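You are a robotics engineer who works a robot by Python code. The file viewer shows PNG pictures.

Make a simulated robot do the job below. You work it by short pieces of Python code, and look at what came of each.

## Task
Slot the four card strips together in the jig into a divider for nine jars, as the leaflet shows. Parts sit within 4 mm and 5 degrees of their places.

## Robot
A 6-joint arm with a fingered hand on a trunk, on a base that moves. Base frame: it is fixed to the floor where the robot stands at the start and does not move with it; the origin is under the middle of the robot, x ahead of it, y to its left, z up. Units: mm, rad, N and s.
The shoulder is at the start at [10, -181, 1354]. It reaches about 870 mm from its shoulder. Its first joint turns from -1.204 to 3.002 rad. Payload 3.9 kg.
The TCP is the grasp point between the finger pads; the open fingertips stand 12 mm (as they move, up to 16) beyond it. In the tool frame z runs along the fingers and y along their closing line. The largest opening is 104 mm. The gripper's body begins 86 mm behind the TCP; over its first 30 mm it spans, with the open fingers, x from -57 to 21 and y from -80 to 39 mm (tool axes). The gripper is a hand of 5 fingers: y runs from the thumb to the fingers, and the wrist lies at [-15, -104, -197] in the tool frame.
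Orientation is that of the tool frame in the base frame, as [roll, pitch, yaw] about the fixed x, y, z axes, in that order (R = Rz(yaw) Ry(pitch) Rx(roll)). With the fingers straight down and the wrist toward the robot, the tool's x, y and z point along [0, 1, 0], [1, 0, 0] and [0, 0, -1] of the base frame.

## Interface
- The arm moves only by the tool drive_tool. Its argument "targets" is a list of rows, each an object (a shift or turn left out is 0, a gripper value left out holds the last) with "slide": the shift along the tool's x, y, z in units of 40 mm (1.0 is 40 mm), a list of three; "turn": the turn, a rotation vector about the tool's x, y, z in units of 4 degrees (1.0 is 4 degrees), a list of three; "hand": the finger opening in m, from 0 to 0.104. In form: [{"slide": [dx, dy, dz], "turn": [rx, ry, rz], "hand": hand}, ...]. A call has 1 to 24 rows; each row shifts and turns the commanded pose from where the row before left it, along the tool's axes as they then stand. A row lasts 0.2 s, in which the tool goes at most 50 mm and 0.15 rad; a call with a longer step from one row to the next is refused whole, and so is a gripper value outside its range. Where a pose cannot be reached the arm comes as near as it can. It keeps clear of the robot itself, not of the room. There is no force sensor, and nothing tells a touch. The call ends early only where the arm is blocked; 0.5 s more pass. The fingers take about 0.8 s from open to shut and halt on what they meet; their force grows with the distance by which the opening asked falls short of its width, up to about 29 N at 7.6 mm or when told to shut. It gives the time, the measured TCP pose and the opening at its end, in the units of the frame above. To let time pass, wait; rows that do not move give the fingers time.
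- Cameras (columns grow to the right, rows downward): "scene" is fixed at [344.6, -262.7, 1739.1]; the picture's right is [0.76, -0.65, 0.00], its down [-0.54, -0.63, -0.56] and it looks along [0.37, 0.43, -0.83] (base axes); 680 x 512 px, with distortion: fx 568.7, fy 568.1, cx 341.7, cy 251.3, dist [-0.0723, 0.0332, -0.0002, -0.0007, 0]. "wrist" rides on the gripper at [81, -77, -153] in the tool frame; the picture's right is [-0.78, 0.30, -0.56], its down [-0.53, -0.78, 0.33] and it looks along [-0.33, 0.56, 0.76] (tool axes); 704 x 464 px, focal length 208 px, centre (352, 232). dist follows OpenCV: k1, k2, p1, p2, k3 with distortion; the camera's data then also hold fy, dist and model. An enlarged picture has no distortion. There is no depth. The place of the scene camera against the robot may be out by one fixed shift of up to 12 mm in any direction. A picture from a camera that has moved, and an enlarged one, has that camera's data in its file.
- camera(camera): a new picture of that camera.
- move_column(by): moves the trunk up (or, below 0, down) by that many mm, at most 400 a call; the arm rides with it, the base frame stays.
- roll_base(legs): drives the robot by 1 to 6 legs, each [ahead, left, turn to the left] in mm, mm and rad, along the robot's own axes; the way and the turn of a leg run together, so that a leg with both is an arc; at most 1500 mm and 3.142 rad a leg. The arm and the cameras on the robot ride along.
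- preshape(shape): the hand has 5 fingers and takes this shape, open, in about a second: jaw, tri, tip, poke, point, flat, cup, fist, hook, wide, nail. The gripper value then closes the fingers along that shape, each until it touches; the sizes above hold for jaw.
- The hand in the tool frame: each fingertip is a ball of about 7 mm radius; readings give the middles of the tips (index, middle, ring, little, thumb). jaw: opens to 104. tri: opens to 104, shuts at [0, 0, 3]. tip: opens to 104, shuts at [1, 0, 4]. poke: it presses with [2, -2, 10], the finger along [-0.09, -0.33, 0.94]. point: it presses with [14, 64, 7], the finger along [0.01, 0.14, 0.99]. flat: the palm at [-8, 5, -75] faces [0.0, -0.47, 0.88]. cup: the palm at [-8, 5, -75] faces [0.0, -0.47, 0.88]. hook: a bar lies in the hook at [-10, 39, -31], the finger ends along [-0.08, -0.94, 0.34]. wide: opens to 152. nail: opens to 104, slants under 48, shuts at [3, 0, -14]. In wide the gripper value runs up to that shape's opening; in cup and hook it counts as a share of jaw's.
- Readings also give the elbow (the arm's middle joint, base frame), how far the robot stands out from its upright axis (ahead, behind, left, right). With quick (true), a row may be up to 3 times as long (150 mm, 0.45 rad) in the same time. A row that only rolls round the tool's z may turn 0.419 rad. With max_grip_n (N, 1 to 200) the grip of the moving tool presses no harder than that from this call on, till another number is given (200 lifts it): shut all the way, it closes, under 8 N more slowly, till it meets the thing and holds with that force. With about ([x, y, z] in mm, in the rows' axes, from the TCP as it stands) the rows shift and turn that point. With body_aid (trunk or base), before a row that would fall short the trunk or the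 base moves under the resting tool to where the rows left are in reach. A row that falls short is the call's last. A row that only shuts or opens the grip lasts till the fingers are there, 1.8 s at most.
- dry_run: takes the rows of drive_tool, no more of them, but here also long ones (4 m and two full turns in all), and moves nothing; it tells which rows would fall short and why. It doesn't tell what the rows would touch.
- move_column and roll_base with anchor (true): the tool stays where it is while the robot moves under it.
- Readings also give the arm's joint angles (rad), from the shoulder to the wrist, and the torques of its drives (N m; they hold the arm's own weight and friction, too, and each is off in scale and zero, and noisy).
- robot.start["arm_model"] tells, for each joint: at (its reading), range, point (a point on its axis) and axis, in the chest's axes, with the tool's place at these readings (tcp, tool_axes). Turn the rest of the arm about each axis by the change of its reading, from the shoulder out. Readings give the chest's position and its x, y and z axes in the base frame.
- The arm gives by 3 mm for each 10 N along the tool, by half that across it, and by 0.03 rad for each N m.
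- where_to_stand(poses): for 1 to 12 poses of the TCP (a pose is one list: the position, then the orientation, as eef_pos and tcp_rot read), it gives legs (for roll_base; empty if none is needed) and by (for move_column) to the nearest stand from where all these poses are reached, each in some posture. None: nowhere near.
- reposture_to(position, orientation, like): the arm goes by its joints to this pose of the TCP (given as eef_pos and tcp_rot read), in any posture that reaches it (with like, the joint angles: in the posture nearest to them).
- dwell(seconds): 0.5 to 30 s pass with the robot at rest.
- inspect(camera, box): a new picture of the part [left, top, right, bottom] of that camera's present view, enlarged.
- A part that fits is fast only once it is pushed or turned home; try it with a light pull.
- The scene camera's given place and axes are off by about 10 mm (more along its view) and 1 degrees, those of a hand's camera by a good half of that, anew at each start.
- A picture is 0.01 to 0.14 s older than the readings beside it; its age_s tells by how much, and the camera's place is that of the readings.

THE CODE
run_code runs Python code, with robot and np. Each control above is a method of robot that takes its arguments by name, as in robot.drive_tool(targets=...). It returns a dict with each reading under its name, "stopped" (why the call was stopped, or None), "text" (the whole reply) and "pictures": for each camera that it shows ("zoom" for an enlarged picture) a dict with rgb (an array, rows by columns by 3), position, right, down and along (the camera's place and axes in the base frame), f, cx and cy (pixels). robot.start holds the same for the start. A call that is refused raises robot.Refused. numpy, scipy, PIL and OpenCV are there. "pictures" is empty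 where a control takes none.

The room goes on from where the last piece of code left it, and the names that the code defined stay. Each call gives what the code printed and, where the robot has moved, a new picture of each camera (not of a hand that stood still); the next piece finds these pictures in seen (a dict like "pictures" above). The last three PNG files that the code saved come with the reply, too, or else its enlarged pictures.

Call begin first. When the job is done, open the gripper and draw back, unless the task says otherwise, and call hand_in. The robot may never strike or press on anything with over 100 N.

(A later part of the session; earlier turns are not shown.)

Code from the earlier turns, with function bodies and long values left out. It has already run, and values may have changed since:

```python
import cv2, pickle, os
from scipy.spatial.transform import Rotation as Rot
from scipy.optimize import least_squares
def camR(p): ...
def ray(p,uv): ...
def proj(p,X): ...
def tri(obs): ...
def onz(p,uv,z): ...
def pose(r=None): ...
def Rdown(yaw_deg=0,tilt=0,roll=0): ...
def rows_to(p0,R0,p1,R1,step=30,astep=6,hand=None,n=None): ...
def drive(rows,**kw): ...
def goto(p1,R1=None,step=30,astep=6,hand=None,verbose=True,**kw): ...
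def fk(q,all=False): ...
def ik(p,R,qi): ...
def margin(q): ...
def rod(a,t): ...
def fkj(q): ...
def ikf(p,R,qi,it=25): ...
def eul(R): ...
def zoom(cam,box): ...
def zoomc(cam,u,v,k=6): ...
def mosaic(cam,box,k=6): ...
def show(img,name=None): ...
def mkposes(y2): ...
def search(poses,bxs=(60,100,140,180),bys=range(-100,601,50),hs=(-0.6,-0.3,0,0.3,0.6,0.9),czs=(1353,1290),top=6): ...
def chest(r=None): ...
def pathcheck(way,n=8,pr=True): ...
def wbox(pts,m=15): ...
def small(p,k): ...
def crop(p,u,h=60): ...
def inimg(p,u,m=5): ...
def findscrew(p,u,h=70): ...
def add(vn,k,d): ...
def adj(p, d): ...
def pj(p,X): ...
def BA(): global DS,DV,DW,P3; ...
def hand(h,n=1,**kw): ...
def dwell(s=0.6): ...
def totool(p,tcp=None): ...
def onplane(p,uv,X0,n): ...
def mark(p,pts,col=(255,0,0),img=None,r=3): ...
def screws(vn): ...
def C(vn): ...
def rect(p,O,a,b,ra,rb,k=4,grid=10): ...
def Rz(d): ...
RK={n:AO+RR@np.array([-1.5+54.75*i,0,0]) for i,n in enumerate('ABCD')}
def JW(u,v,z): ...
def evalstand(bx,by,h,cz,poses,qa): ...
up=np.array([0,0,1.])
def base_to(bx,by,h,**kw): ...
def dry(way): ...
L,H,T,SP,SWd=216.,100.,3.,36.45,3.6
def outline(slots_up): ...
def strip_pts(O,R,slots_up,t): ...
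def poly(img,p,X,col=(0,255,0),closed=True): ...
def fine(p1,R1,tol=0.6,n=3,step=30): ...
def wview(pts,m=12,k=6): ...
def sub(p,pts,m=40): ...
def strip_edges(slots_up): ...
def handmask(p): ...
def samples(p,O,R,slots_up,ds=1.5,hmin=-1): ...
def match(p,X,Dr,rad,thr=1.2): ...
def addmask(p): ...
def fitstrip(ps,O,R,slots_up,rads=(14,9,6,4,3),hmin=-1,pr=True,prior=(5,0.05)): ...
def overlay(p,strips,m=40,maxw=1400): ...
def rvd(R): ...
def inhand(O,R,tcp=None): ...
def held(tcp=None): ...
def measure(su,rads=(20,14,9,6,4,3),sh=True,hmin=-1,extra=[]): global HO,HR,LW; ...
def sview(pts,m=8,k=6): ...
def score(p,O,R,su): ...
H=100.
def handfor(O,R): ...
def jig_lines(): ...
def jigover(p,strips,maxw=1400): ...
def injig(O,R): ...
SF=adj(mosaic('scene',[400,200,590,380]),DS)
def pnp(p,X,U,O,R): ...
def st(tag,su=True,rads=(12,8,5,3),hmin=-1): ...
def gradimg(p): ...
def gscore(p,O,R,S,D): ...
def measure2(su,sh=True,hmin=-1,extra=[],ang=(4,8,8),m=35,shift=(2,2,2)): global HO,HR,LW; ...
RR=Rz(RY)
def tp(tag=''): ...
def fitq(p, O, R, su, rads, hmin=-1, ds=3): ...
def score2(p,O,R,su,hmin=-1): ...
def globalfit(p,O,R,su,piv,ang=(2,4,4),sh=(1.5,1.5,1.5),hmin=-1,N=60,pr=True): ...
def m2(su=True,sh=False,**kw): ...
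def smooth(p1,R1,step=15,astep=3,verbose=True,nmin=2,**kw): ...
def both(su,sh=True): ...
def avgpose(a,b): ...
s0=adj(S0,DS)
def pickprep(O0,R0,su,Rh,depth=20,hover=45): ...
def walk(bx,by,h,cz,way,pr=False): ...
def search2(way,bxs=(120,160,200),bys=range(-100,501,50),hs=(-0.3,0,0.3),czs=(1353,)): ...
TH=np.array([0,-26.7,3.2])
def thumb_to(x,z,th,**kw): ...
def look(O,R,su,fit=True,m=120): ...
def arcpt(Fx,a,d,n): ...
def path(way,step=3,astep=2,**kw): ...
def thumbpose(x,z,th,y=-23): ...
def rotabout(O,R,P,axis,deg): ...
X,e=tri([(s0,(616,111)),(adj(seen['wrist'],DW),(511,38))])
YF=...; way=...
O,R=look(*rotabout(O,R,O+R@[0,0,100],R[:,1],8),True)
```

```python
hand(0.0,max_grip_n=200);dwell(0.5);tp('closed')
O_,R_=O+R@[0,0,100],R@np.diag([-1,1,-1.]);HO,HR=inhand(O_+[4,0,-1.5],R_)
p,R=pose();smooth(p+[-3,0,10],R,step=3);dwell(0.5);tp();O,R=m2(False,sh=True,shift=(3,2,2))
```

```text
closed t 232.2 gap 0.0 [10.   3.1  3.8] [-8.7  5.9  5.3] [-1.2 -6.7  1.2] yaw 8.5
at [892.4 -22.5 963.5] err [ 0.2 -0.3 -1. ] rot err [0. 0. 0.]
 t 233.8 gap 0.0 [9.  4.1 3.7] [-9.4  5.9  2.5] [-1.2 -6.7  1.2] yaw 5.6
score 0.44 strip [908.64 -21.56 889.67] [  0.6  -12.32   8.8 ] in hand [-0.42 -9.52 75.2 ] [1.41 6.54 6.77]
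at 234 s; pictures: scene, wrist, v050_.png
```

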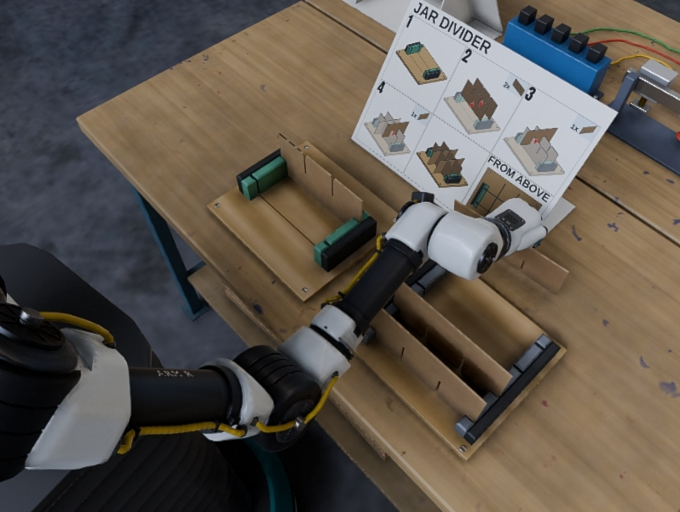

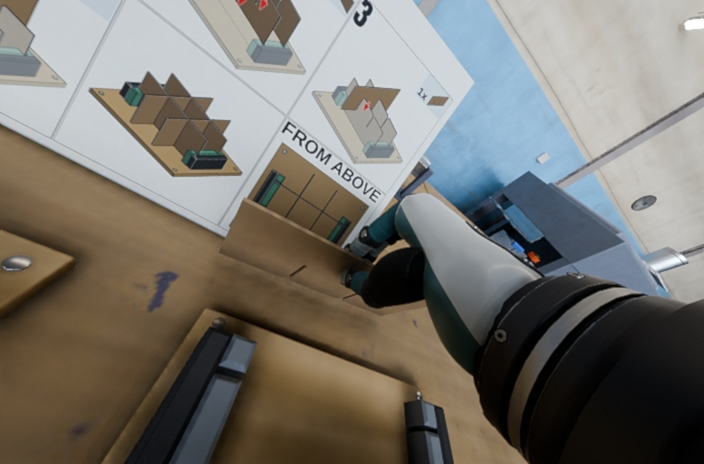

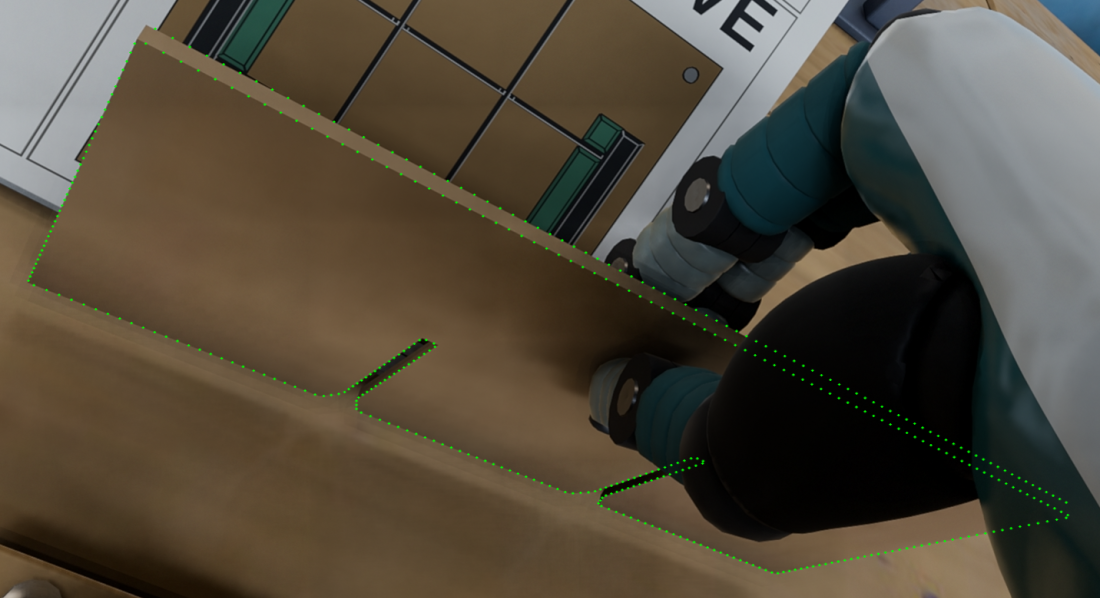

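```python
def rel(O,R,O1,R1): return R1.T@(O-O1),rvd(R1.T@R)
p1,R1=handfor(np.array([885,-30,928.]),RR);p2,R2=handfor(RK['D']+36*up-0.5*RR[:,0],RR)
if pathcheck([(p1,R1),(p2,R2)])>0.1:
    smooth(p1,R1,step=6,astep=2);smooth(p2,R2,step=8);dwell(0.5);tp();O,R=m2(False);print(*rel(O,R,RK['D'],RR))
    p2,R2=handfor(RK['D']+31*up-0.5*RR[:,0],RR);goto(p2,R2,verbose=False);dwell(0.5);O,R=m2(False,sh=True);print(*rel(O,R,RK['D'],RR))
```

```text
[ 885.89  -28.27 1003.77] margin 0.62 [ 0.62  0.22  0.    1.27 -0.   -1.15  0.24]
[ 807.76  -72.57 1003.27] margin 0.64 [ 0.34  0.38  0.    1.67  0.13 -1.28  0.32]
at [ 884.9  -28.  1004.2] err [-0.99  0.27  0.43] rot err [-0.06  0.11  0.03]
at [ 807.3  -75.  1004.2] err [-0.46 -2.43  0.93] rot err [-0.07 -0.01  0.04]
 t 239.0 gap 0.0 [8.  4.3 4.3] [-9.   4.7  2.6] [-0.3 -6.2  2.5] yaw 1.3
score 0.43 strip [808.37 -76.9  925.44] [-0.78 -0.83  0.69] in hand [-0.36 -8.13 78.37] [0.55 5.73 3.74]
[ 0.82 -2.7  33.94] [-0.8  -0.81 -3.03]
score 0.40 strip [809.19 -74.95 922.68] [ 0.37 -0.91  4.17] in hand [-3.07 -7.23 79.21] [0.64 5.07 4.07]
[ 1.76 -0.8  31.18] [ 0.34 -0.92  0.45]
at 240 s; pictures: scene, wrist, v051_.png
```

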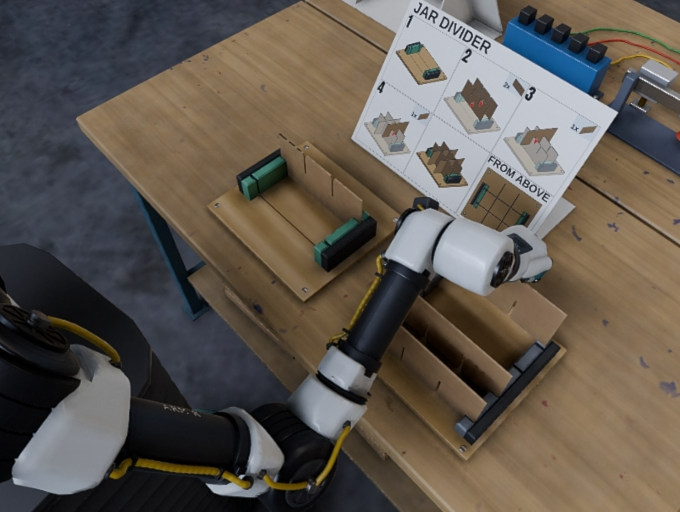

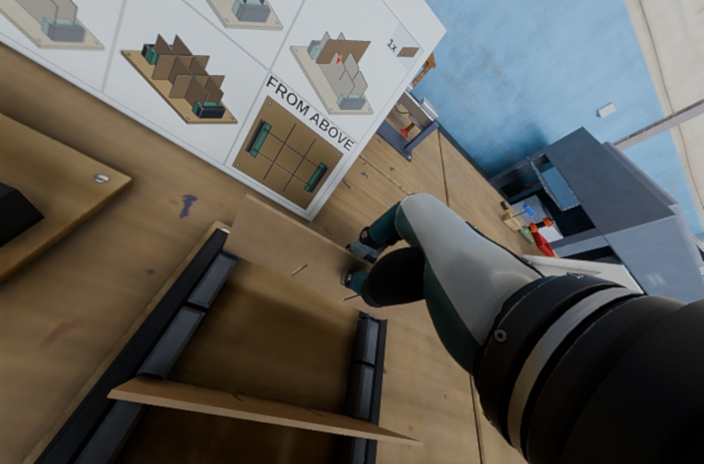

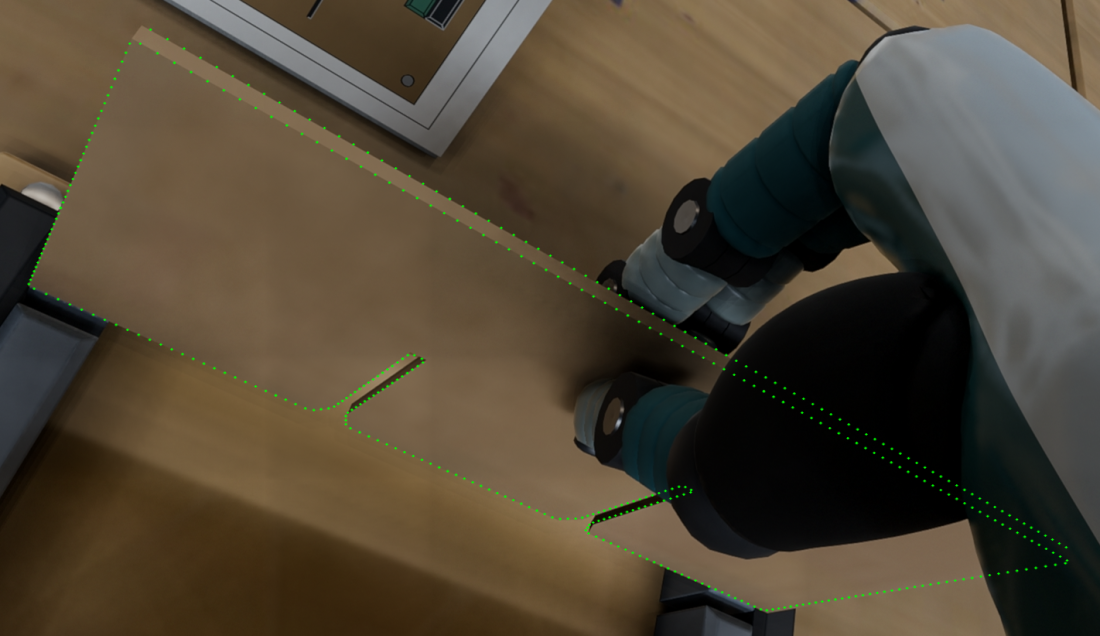

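```python
p1,R1=handfor(RK['D']+29*up+0.2*RR[:,0],RR);goto(p1,R1,verbose=False)
smooth(p1-14*up,R1,step=3);dwell(0.5);O,R=m2(False,hmin=15);d=rel(O,R,RK['D'],RR);print(*d)
if abs(d[0][2]-15)<3.5 and abs(d[0][0])<2:
    p,R=pose();smooth(p-(d[0][2]-0.5)*up,R,step=3);dwell(0.5);O,R=m2(False,hmin=30);print(*rel(O,R,RK['D'],RR))
    hand(0.022);p,R=pose();smooth(p+70*up,R,step=10);dwell()
w=addmask(wview(strip_pts(RK['D'],RR,False,0)));O,R=fitq(w,RK['D'],RR,False,(9,6,4,3,3),hmin=30,ds=1.5);print(*rel(O,R,RK['D'],RR));show(overlay(w,[(O,R,False)],maxw=900))
```

```text
at [809.4 -72.7 989.4] err [ 1.08 -2.26  1.36] rot err [-0.29 -0.1   0.16]
score 0.37 strip [808.99 -74.59 901.96] [2.6  0.89 4.02] in hand [-0.85 -8.32 87.16] [3.53 6.05 4.09]
[ 1.59 -0.43 10.46] [2.63 0.8  0.3 ]
[ 1.15  1.06 -1.52] [ 1.17 -0.19  0.48]
at 243 s; pictures: scene, wrist, v052_.png
```

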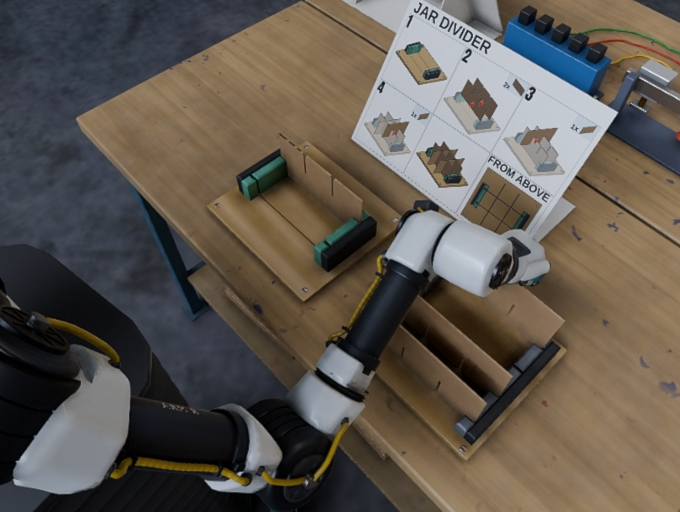

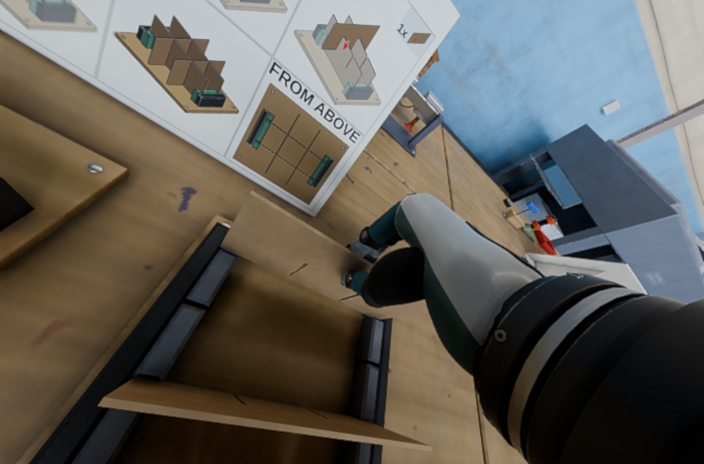

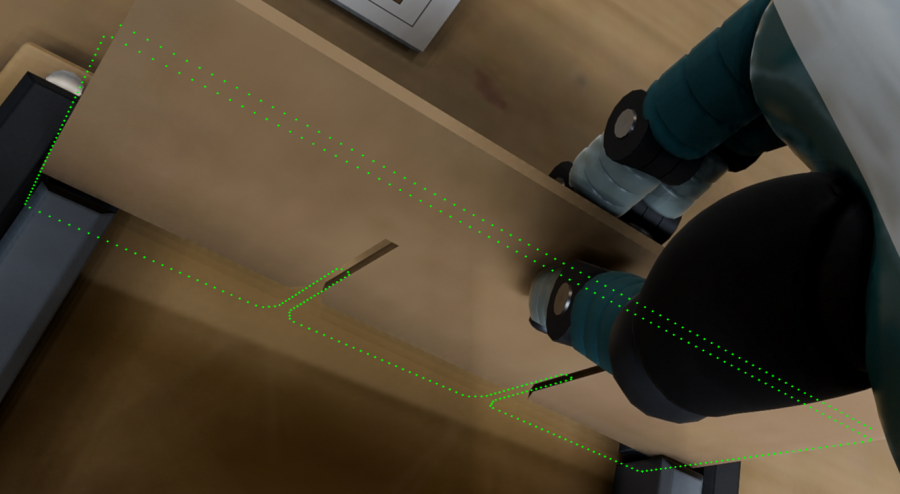

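```python
HO=np.array([-2,-7.5,79.]);HR=Rdown(0).T@Rot.from_rotvec(np.radians([0.64,5.3,4.0])).as_matrix()
O,R=m2(False,sh=True);print(*rel(O,R,RK['D'],RR))
s=sview(strip_pts(O,R,False,0));Os,Rs=fitq(s,O,R,False,(7,5,3,3),ds=1.5);print(*rel(Os,Rs,RK['D'],RR));show(overlay(s,[(Os,Rs,False)],maxw=900))
```

```text
score 0.44 strip [807.8 -73.3 913.5] [2.52 1.32 3.89] in hand [ 0.28 -8.46 75.55] [3.44 6.48 3.97]
[ 0.49  0.93 22.  ] [2.56 1.24 0.17]
[-0.31  2.58 22.54] [2.71 1.1  0.2 ]
at 243 s; pictures: v053_.png, v054_.png
```

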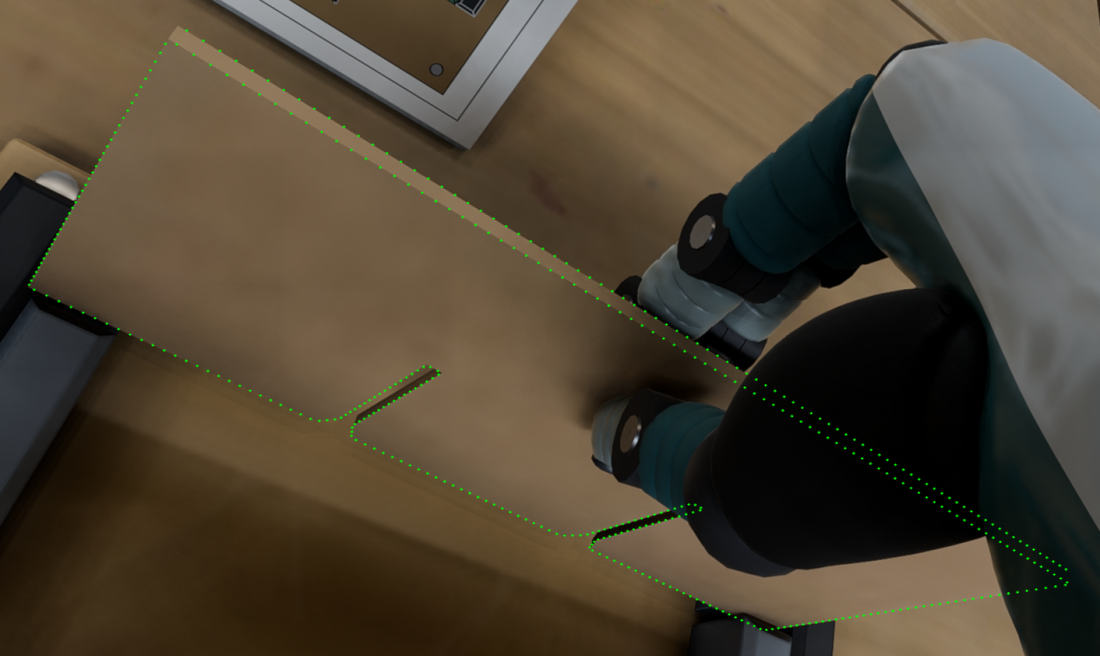

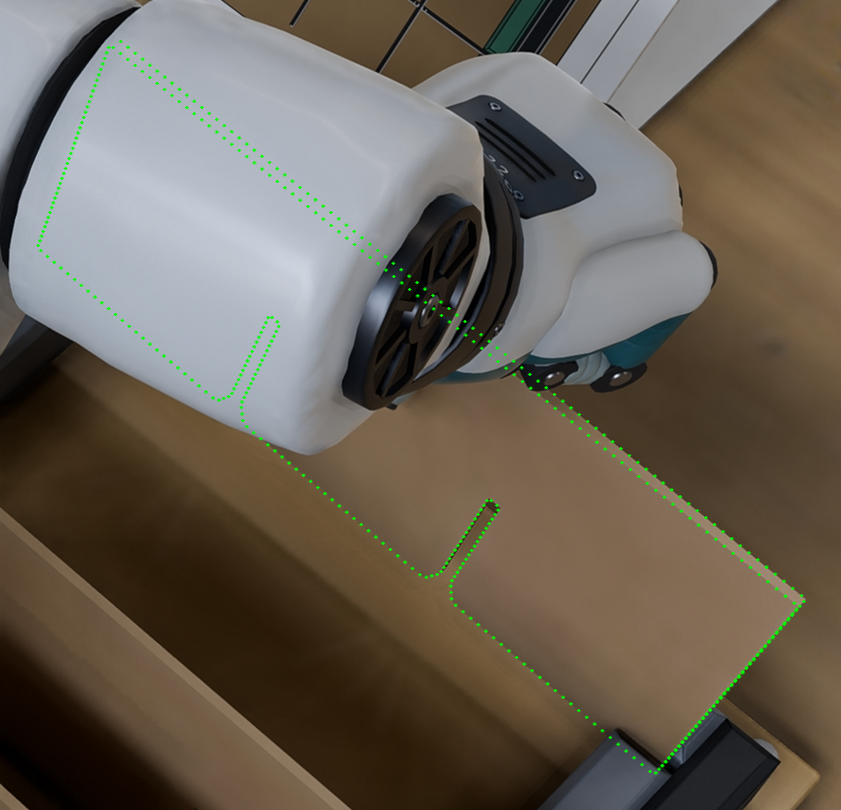

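```python
for zz in (22,):
    ims=[]
    for p in (C('W2'),C('W6'),SF):
        a=rect(p,RK['D']+zz*up,RR[:,0],RR[:,1],(-70,35),(80,135),5);b=rect(p,RK['D']+zz*up,RR[:,0],RR[:,1],(-70,35),(-135,-80),5);ims.append(np.vstack([a,b]))
    show(np.hstack(ims[1:]))
w=addmask(wview(np.r_[strip_pts(RK['D'],RR,False,0),strip_pts(RK['C'],RR,False,0)],25))
show(np.hstack([np.vstack([rect(w,RK['D']+zz*up,RR[:,0],RR[:,1],(-70,35),(80,135),5),rect(w,RK['D']+zz*up,RR[:,0],RR[:,1],(-70,35),(-135,-80),5)]) for zz in (22,25)]))
```

```text
at 243 s; pictures: v055_.png, v056_.png
```

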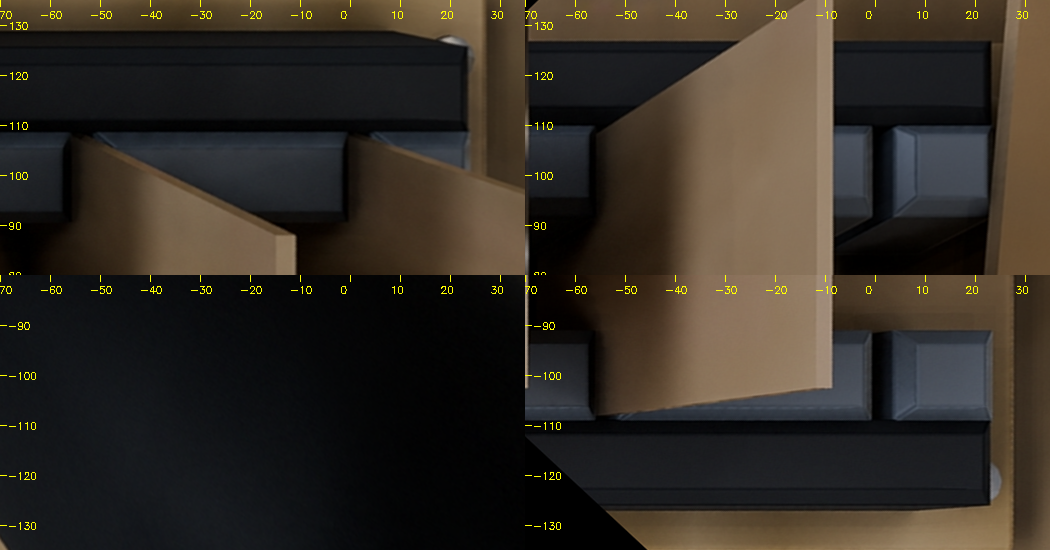

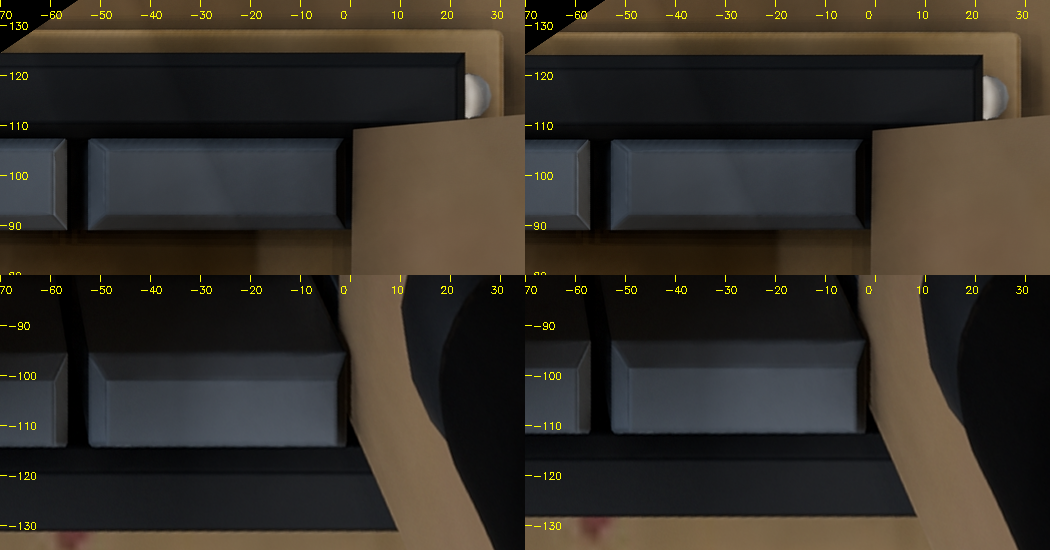

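```python
RK={n:RK['D']+RR@np.array([-55.0*(3-i),0,0]) for i,n in enumerate('ABCD')}
def RW(u,v,z): return RK['D']+RR@np.array([u,v,z])
def rack_segs():
    S=[]
    for sg in (1,-1):
        for a,b in [(2.1,22.1),(-52.9,-2.1),(-107.9,-57.1),(-162.9,-112.1),(-187.1,-167.1)]:
            q=[RW(a,sg*91.5,25),RW(b,sg*91.5,25),RW(b,sg*109.5,25),RW(a,sg*109.5,25)]
            S+=[(q[i],q[(i+1)%4]) for i in range(4)]
        S.append((RW(-187,sg*126.3,25),RW(22,sg*126.3,25)))
    return S
def jig_segs():
    S=[]
    for sg in (1,-1):
        for a,b in ((-58.5,-38.55),(-34.35,34.35),(38.55,58.5)):
            q=[JW(a,sg*91.5,41.5),JW(b,sg*91.5,41.5),JW(b,sg*109.5,41.5),JW(a,sg*109.5,41.5)]
            S+=[(q[i],q[(i+1)%4]) for i in range(4)]
            S+=[(JW(a,sg*91.5,2),JW(a,sg*91.5,40)),(JW(b,sg*91.5,2),JW(b,sg*91.5,40))]
        q=[JW(-58,sg*110,41.5),JW(-58,sg*126.3,41.5),JW(58,sg*126.3,41.5),JW(58,sg*110,41.5)]
        S+=[(q[i],q[i+1]) for i in range(3)]
    return S
def occluded(p,X,strips):
    oc=np.zeros(len(X),bool)
    for O,R,su in strips:
        c=R.T@(p['position']-O);x=(X-O)@R;t=c[0]/(c[0]-x[:,0]+1e-9);y=c+(x-c)*t[:,None]
        oc|=(t>0)&(t<1.0)&(abs(y[:,1])<L/2+3)&(y[:,2]>-3)&(y[:,2]<H+4)
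    return oc
def register(p,segs,strips=(),pr=True,srot=0.0015):
    X=[];D=[]
    for a,b in segs:
        l=np.linalg.norm(b-a);k=max(2,int(l/1.5))
        for t in (np.arange(k)+.5)/k:X.append(a+(b-a)*t);D.append((b-a)/l)
    X=np.array(X);D=np.array(D);v=~occluded(p,X,strips)&((X-p['position'])@p['along']>30);X,D=X[v],D[v]
    if 'sm' not in p:p['sm']=cv2.GaussianBlur(p['rgb'].astype(np.float32),(0,0),1.2)
    best=None;CR=camR(p)
    for d0 in [np.zeros(3)]+[s*1.8*e for e in np.eye(3) for s in (1,-1)]:
        x=np.r_[CR.T@d0,0,0,0]
        for rad in (8,5,3,3):
            t,n,ok=match(adj(p,x),X,D,rad,thr=2.0)
            f=lambda y:np.r_[((pj(adj(p,y),X[ok])-t[ok])*n[ok]).sum(1),y[:3]/1.0,y[3:]/srot*2]
            s=least_squares(f,x,loss='cauchy',f_scale=max(0.8,rad/4),x_scale=[1,1,1,.003,.003,.003],max_nfev=15);x=s.x
        sc=np.exp(-s.fun[:-6]**2/2).sum()
        if best is None or sc>best[0]:best=(sc,x,ok.sum())
    if pr:print('[reg %d/%d shift'%(best[0],best[2]),CR@best[1][:3],'rot',np.degrees(CR@best[1][3:]),']')
    return adj(p,best[1])
RSTR=[(RK['A'],RR,False),(RK['B'],RR,False)]
w2=register(w,rack_segs(),RSTR+[(O,R,False)])
def moved(O,R,p,p2):
    Q=camR(p2)@camR(p).T;return p2['position']+Q@(O-p['position']),Q@R
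O2,R2=moved(O,R,w,w2);print(*rel(O2,R2,RK['D'],RR))
def segover(p,segs,strips=(),maxw=1200,m=30):
    pts=[a for s_ in segs for a in s_];pts=np.array(pts);pts=pts[(pts-p['position'])@p['along']>30]
    q=sub(p,np.concatenate([pts]+[strip_pts(O,R,su,0) for O,R,su in strips]),m);im=q['rgb'].copy()
    for a,b in segs:
        if min((a-p['position'])@p['along'],(b-p['position'])@p['along'])>30:poly(im,q,[a,b],(255,60,60))
    for O,R,su in strips:
        S,D=samples(q,O,R,su,ds=2.5)
        for u in pj(q,O+S@R.T):cv2.circle(im,(int(round(u[0]*16)),int(round(u[1]*16))),16,(0,255,0),-1,cv2.LINE_AA,4)
    return small(im,maxw/im.shape[1]) if im.shape[1]>maxw else im
show(segover(w2,rack_segs(),[(O2,R2,False)]))
```

```text
[reg 332/400 shift [-0.2   3.31 -0.53] rot [-0.24 -0.03 -0.06] ]
[ 0.46  3.19 21.86] [2.32 1.22 0.1 ]
at 243 s; pictures: v057_.png
```

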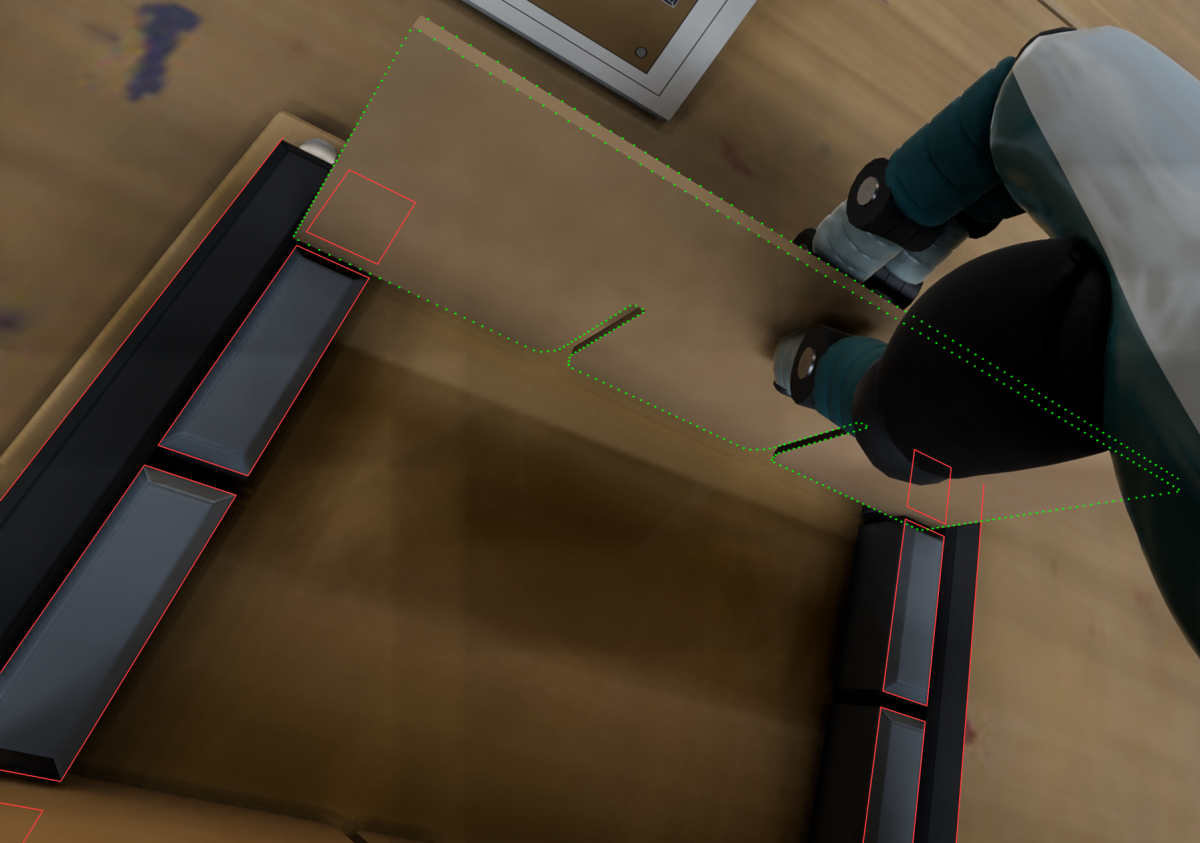

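```python
def incam(p,O,R): return camR(p).T@(O-p['position']),camR(p).T@R
CO,CRm=incam(w,O,R)
def meas(su,segs=None,others=(),ref=None,sh=False,hmin=-1,N=30,ang=(2,2,2),shift=(1.5,1.5,1.5),fresh=False,near=150):
    global CO,CRm,HO,HR,LW
    if fresh:O,R=held()
    else:
        c=adj(robot.camera(camera='wrist')['pictures']['wrist'],DW);O,R=c['position']+camR(c)@CO,camR(c)@CRm
    pts=strip_pts(O,R,su,0)
    if segs:
        e=np.array([a for s_ in segs for a in s_]);c=adj(robot.camera(camera='wrist')['pictures']['wrist'],DW)
        e=e[(e-c['position'])@c['along']>40];u=pj(c,e);e=e[(u[:,0]>20)&(u[:,0]<480)&(u[:,1]>20)&(u[:,1]<450)];pts=np.r_[pts,e]
    w=addmask(wview(pts,14))
    O,R=globalfit(w,O,R,su,pose()[0],ang=ang,sh=shift,hmin=hmin,N=N);CO,CRm=incam(w,O,R)
    a,b=inhand(O,R);print('in hand',a,rvd(Rdown(0)@b),end=' ')
    if segs:
        w2=register(w,segs,list(others)+[(O,R,su)]);O,R=moved(O,R,w,w2);w=w2
    LW=w;HO,HR=inhand(O,R)
    if ref:print('  -> rel',*rel(O,R,*ref))
    if sh:show(segover(w,segs,[(O,R,su)],1100) if segs else overlay(w,[(O,R,su)],maxw=1000))
    return O,R
HO,HR=inhand(O2,R2)
p,R=pose();goto(p+4*up,R,verbose=False)
p1,R1=handfor(RK['D']+28*up,RR);smooth(p1,R1,step=2,astep=1);dwell(0.5);tp()
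O,R=meas(False,rack_segs(),RSTR,(RK['D'],RR),sh=True)
```

```text
at [805.8 -70.9 994.8] err [-1.52  1.94 -0.87] rot err [0.34 0.18 0.03]
 t 244.8 gap 0.0 [8.  3.9 3.8] [-10.1   4.9   3.2] [-1.5 -6.9  2.6] yaw 3.2
score 0.43 in hand [ 2.84 -7.38 77.5 ] [3.5  5.69 3.64] [reg 434/524 shift [-0.44  1.6  -0.21] rot [-0.26 -0.05  0.08] ]
  -> rel [-0.1   3.05 25.51] [ 0.37 -0.67 -0.13]
at 245 s; pictures: scene, wrist, v058_.png
```

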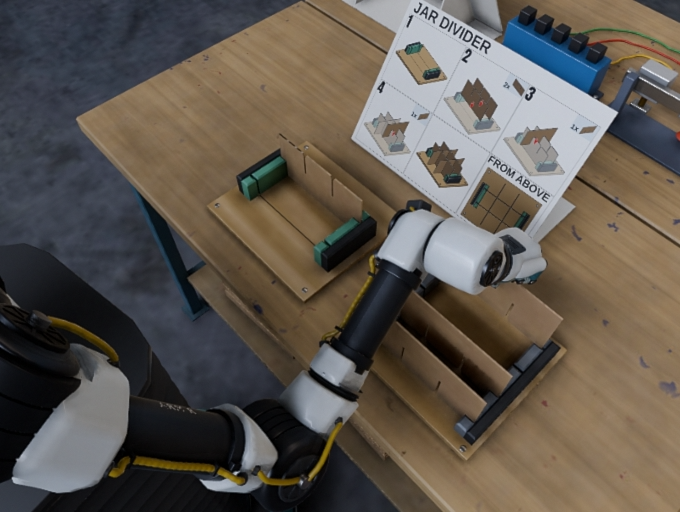

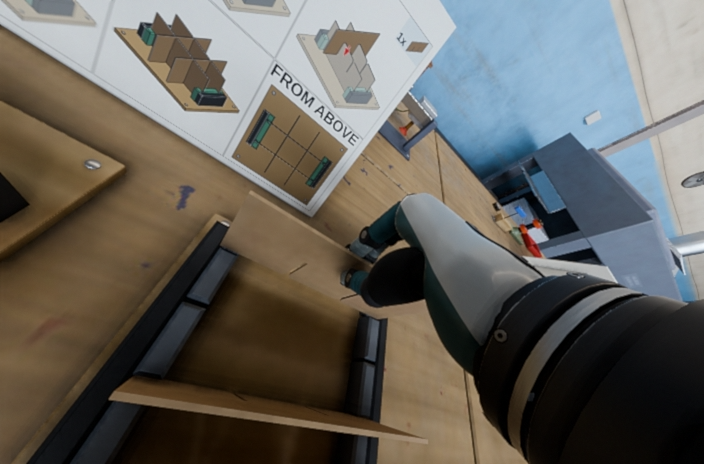

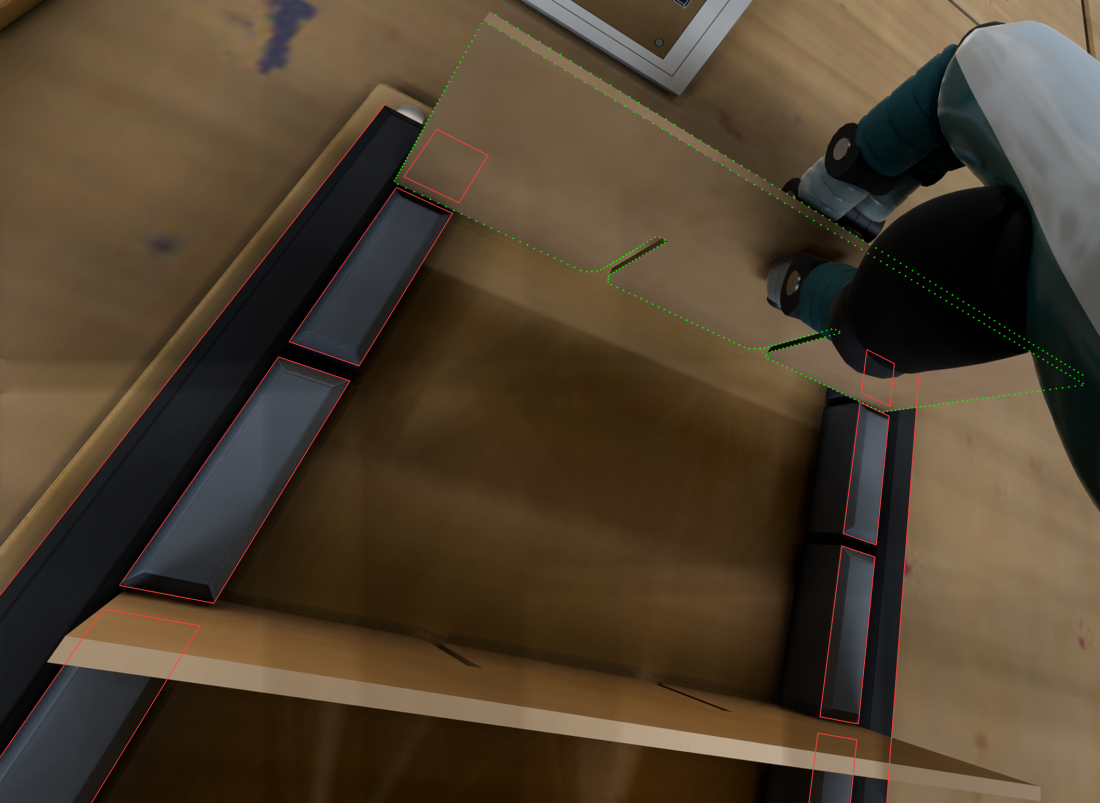

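```python
BEL=[None]
def sync(): BEL[0]=pose()
def mv(p1,R1,step=10,astep=2.5,nmin=1,**kw):
    p0,R0=BEL[0];p1=np.array(p1,float);rv=Rot.from_matrix(R0.T@R1).as_rotvec()
    n=max(nmin,int(np.ceil(np.linalg.norm(p1-p0)/step)),int(np.ceil(np.degrees(np.linalg.norm(rv))/astep)))
    k=int(np.ceil(n/24));m=int(np.ceil(n/k));R=R0.copy()
    for j in range(k):
        w=np.minimum(np.minimum(np.arange(1,m+1),np.arange(m,0,-1)),3).astype(float);w/=w.sum()*k;rows=[]
        for a in w:
            rows.append({'slide':list(R.T@(p1-p0)*a/40),'turn':list(np.degrees(rv)*a/4)});R=R@Rot.from_rotvec(rv*a).as_matrix()
        r=drive(rows,**kw)
        if r['stopped'] or 'out of reach' in r['text']:print(r['text']);sync();raise Exception('move fell short')
    BEL[0]=(p1,R1);return r
def put(O1,R1,**kw): return mv(*handfor(O1,R1),**kw)
sync();put(RK['D']+28*up,RR,step=2);dwell(0.5)
O,R=meas(False,rack_segs(),RSTR,(RK['D'],RR));sync();d=rel(O,R,RK['D'],RR)[0]
if abs(d[1])<1.6 and abs(d[0])<1.6:
    put(RK['D']+d[2]*up,RR);put(RK['D']+14*up,RR,step=3);dwell(0.5);O,R=meas(False,rack_segs(),RSTR,(RK['D'],RR),sh=True);sync()
```

```text
score 0.42 in hand [-0.5  -8.31 76.46] [1.43 5.73 4.58] [reg 450/535 shift [-0.67  2.4  -0.36] rot [-0.34 -0.08 -0.07] ]
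  -> rel [ 0.15 -3.25 28.98] [-2.35  0.01  0.46]
at 246 s; pictures: scene, wrist, 1069_zoom.png, 1070_zoom.png, 1071_zoom.png
```

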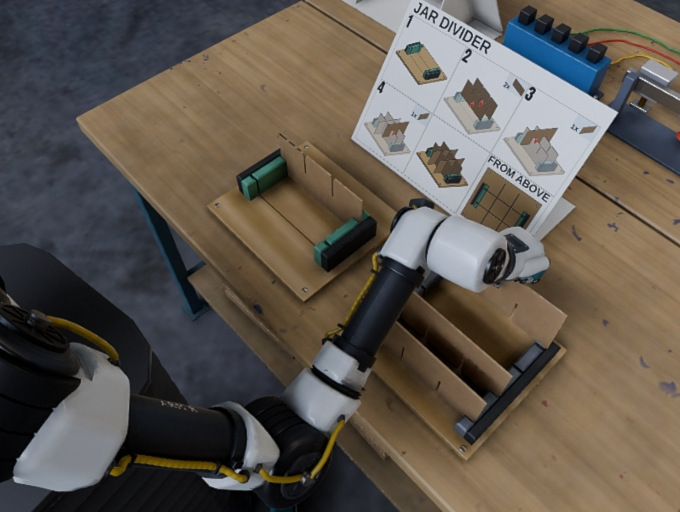

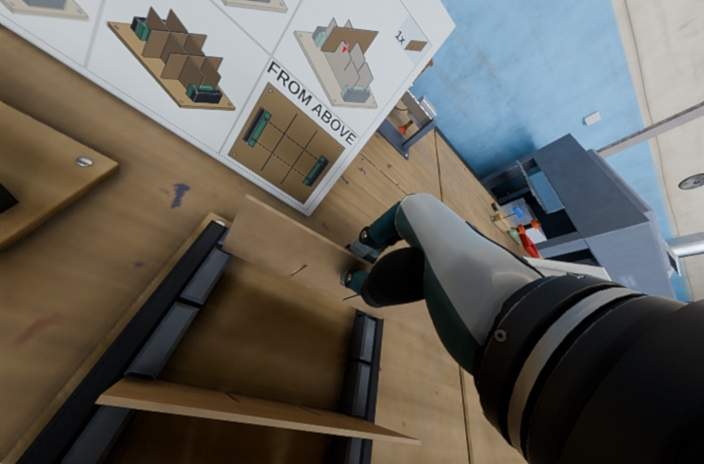

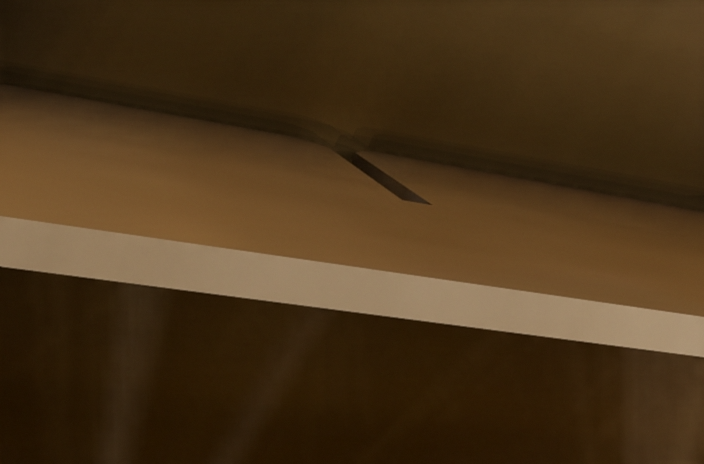

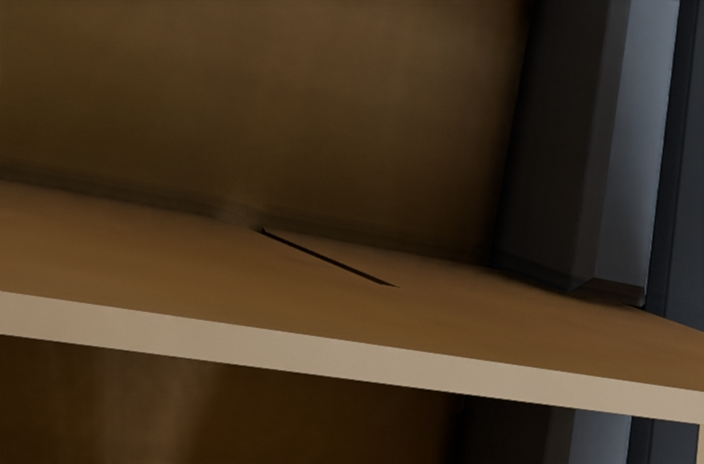

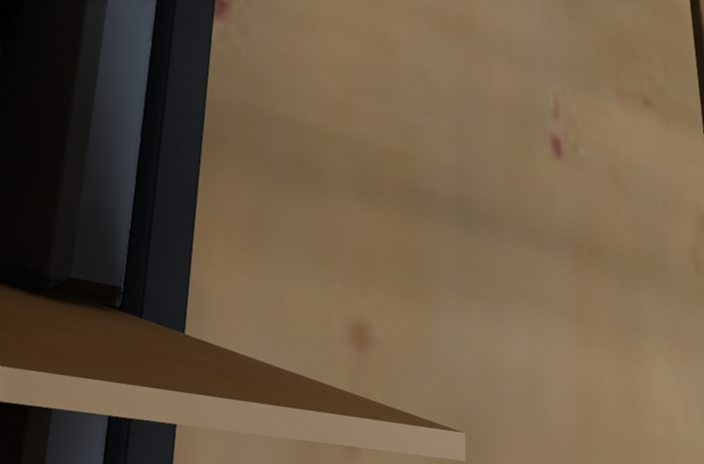

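```python
def servo(su,Ot,Rt,segs,others,ref,tol=(1.0,0.9),ang=0.5,n=4,**kw):
    for i in range(n):
        put(Ot,Rt,step=3,astep=1.5);dwell(0.5);O,R=meas(su,segs,others,ref,**kw);sync();d,a=rel(O,R,Ot,Rt)
        if abs(d[0])<tol[0] and abs(d[1])<tol[1] and np.abs(a[[0,2]]).max()<ang and abs(a[1])<2*ang:return O,R,True
    return O,R,False
O,R,ok=servo(False,RK['D']+32*up,RR,rack_segs(),RSTR,(RK['D'],RR))
if ok:
    put(RK['D']+14*up,RR,step=3);dwell(0.5);O,R=meas(False,rack_segs(),RSTR,(RK['D'],RR));sync()
show(segover(LW,rack_segs(),[(O,R,False)],900))
```

```text
score 0.35 in hand [ 3.83 -9.42 70.3 ] [2.5  6.04 6.81] [reg 447/518 shift [-0.51  0.86 -0.68] rot [-0.31 -0.04 -0.07] ]
  -> rel [-2.17  3.21 36.68] [0.94 0.34 2.33]
score 0.35 in hand [ 3.14 -9.9  71.66] [2.59 6.38 6.59] [reg 425/511 shift [-0.45  1.74 -0.76] rot [-0.3  -0.11 -0.03] ]
  -> rel [ 0.39  0.27 32.79] [ 0.23  0.2  -0.12]
score 0.24 in hand [-6.63 -5.82 94.23] [-0.68 10.6   6.81] [reg 402/506 shift [-0.1   1.93 -0.13] rot [-0.24 -0.13  0.02] ]
  -> rel [  6.84 -11.11  -3.84] [-3.5   3.98  0.05]
at 251 s; pictures: scene, wrist, v059_.png
```

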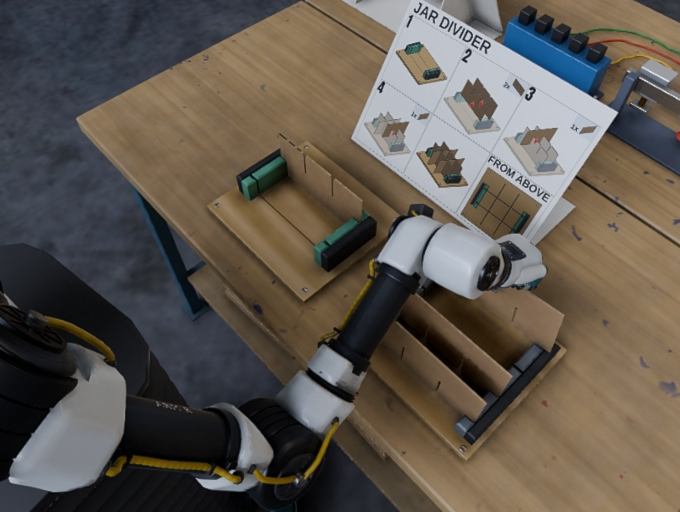

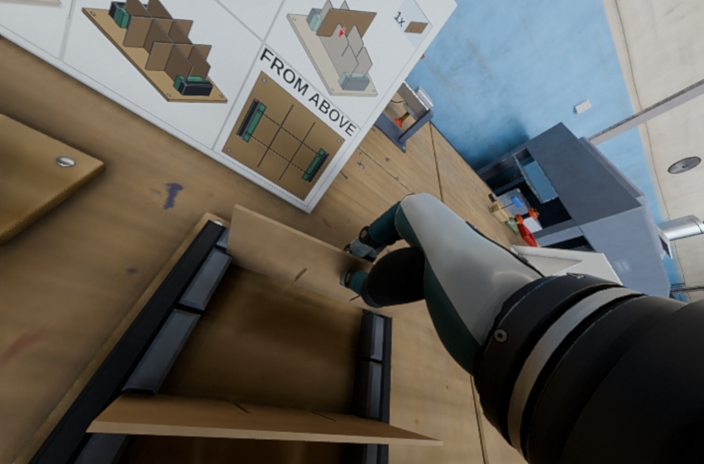

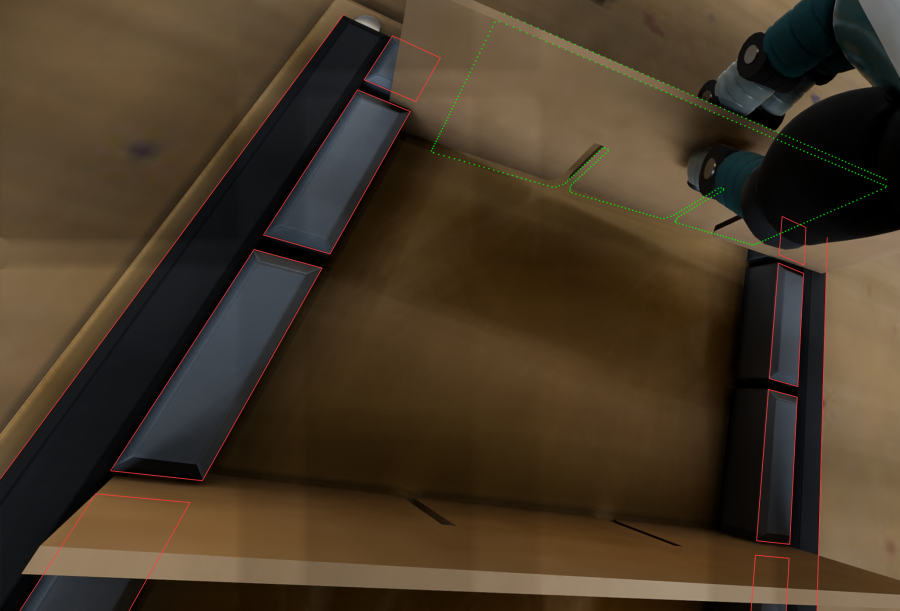

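```python
tp()
box=np.r_[strip_pts(RK['D']+20*up,RR,False,0),strip_pts(RK['D'],RR,False,0)]
w=addmask(wview(box,22));s=sview(box,14);show(w);show(s)
```

```text
t 251.1 gap 0.0 [8.2 3.8 3.9] [-8.7  5.2  3.9] [-0.3 -7.   2.7] yaw 4.7
at 251 s; pictures: v060_.png, v061_.png
```

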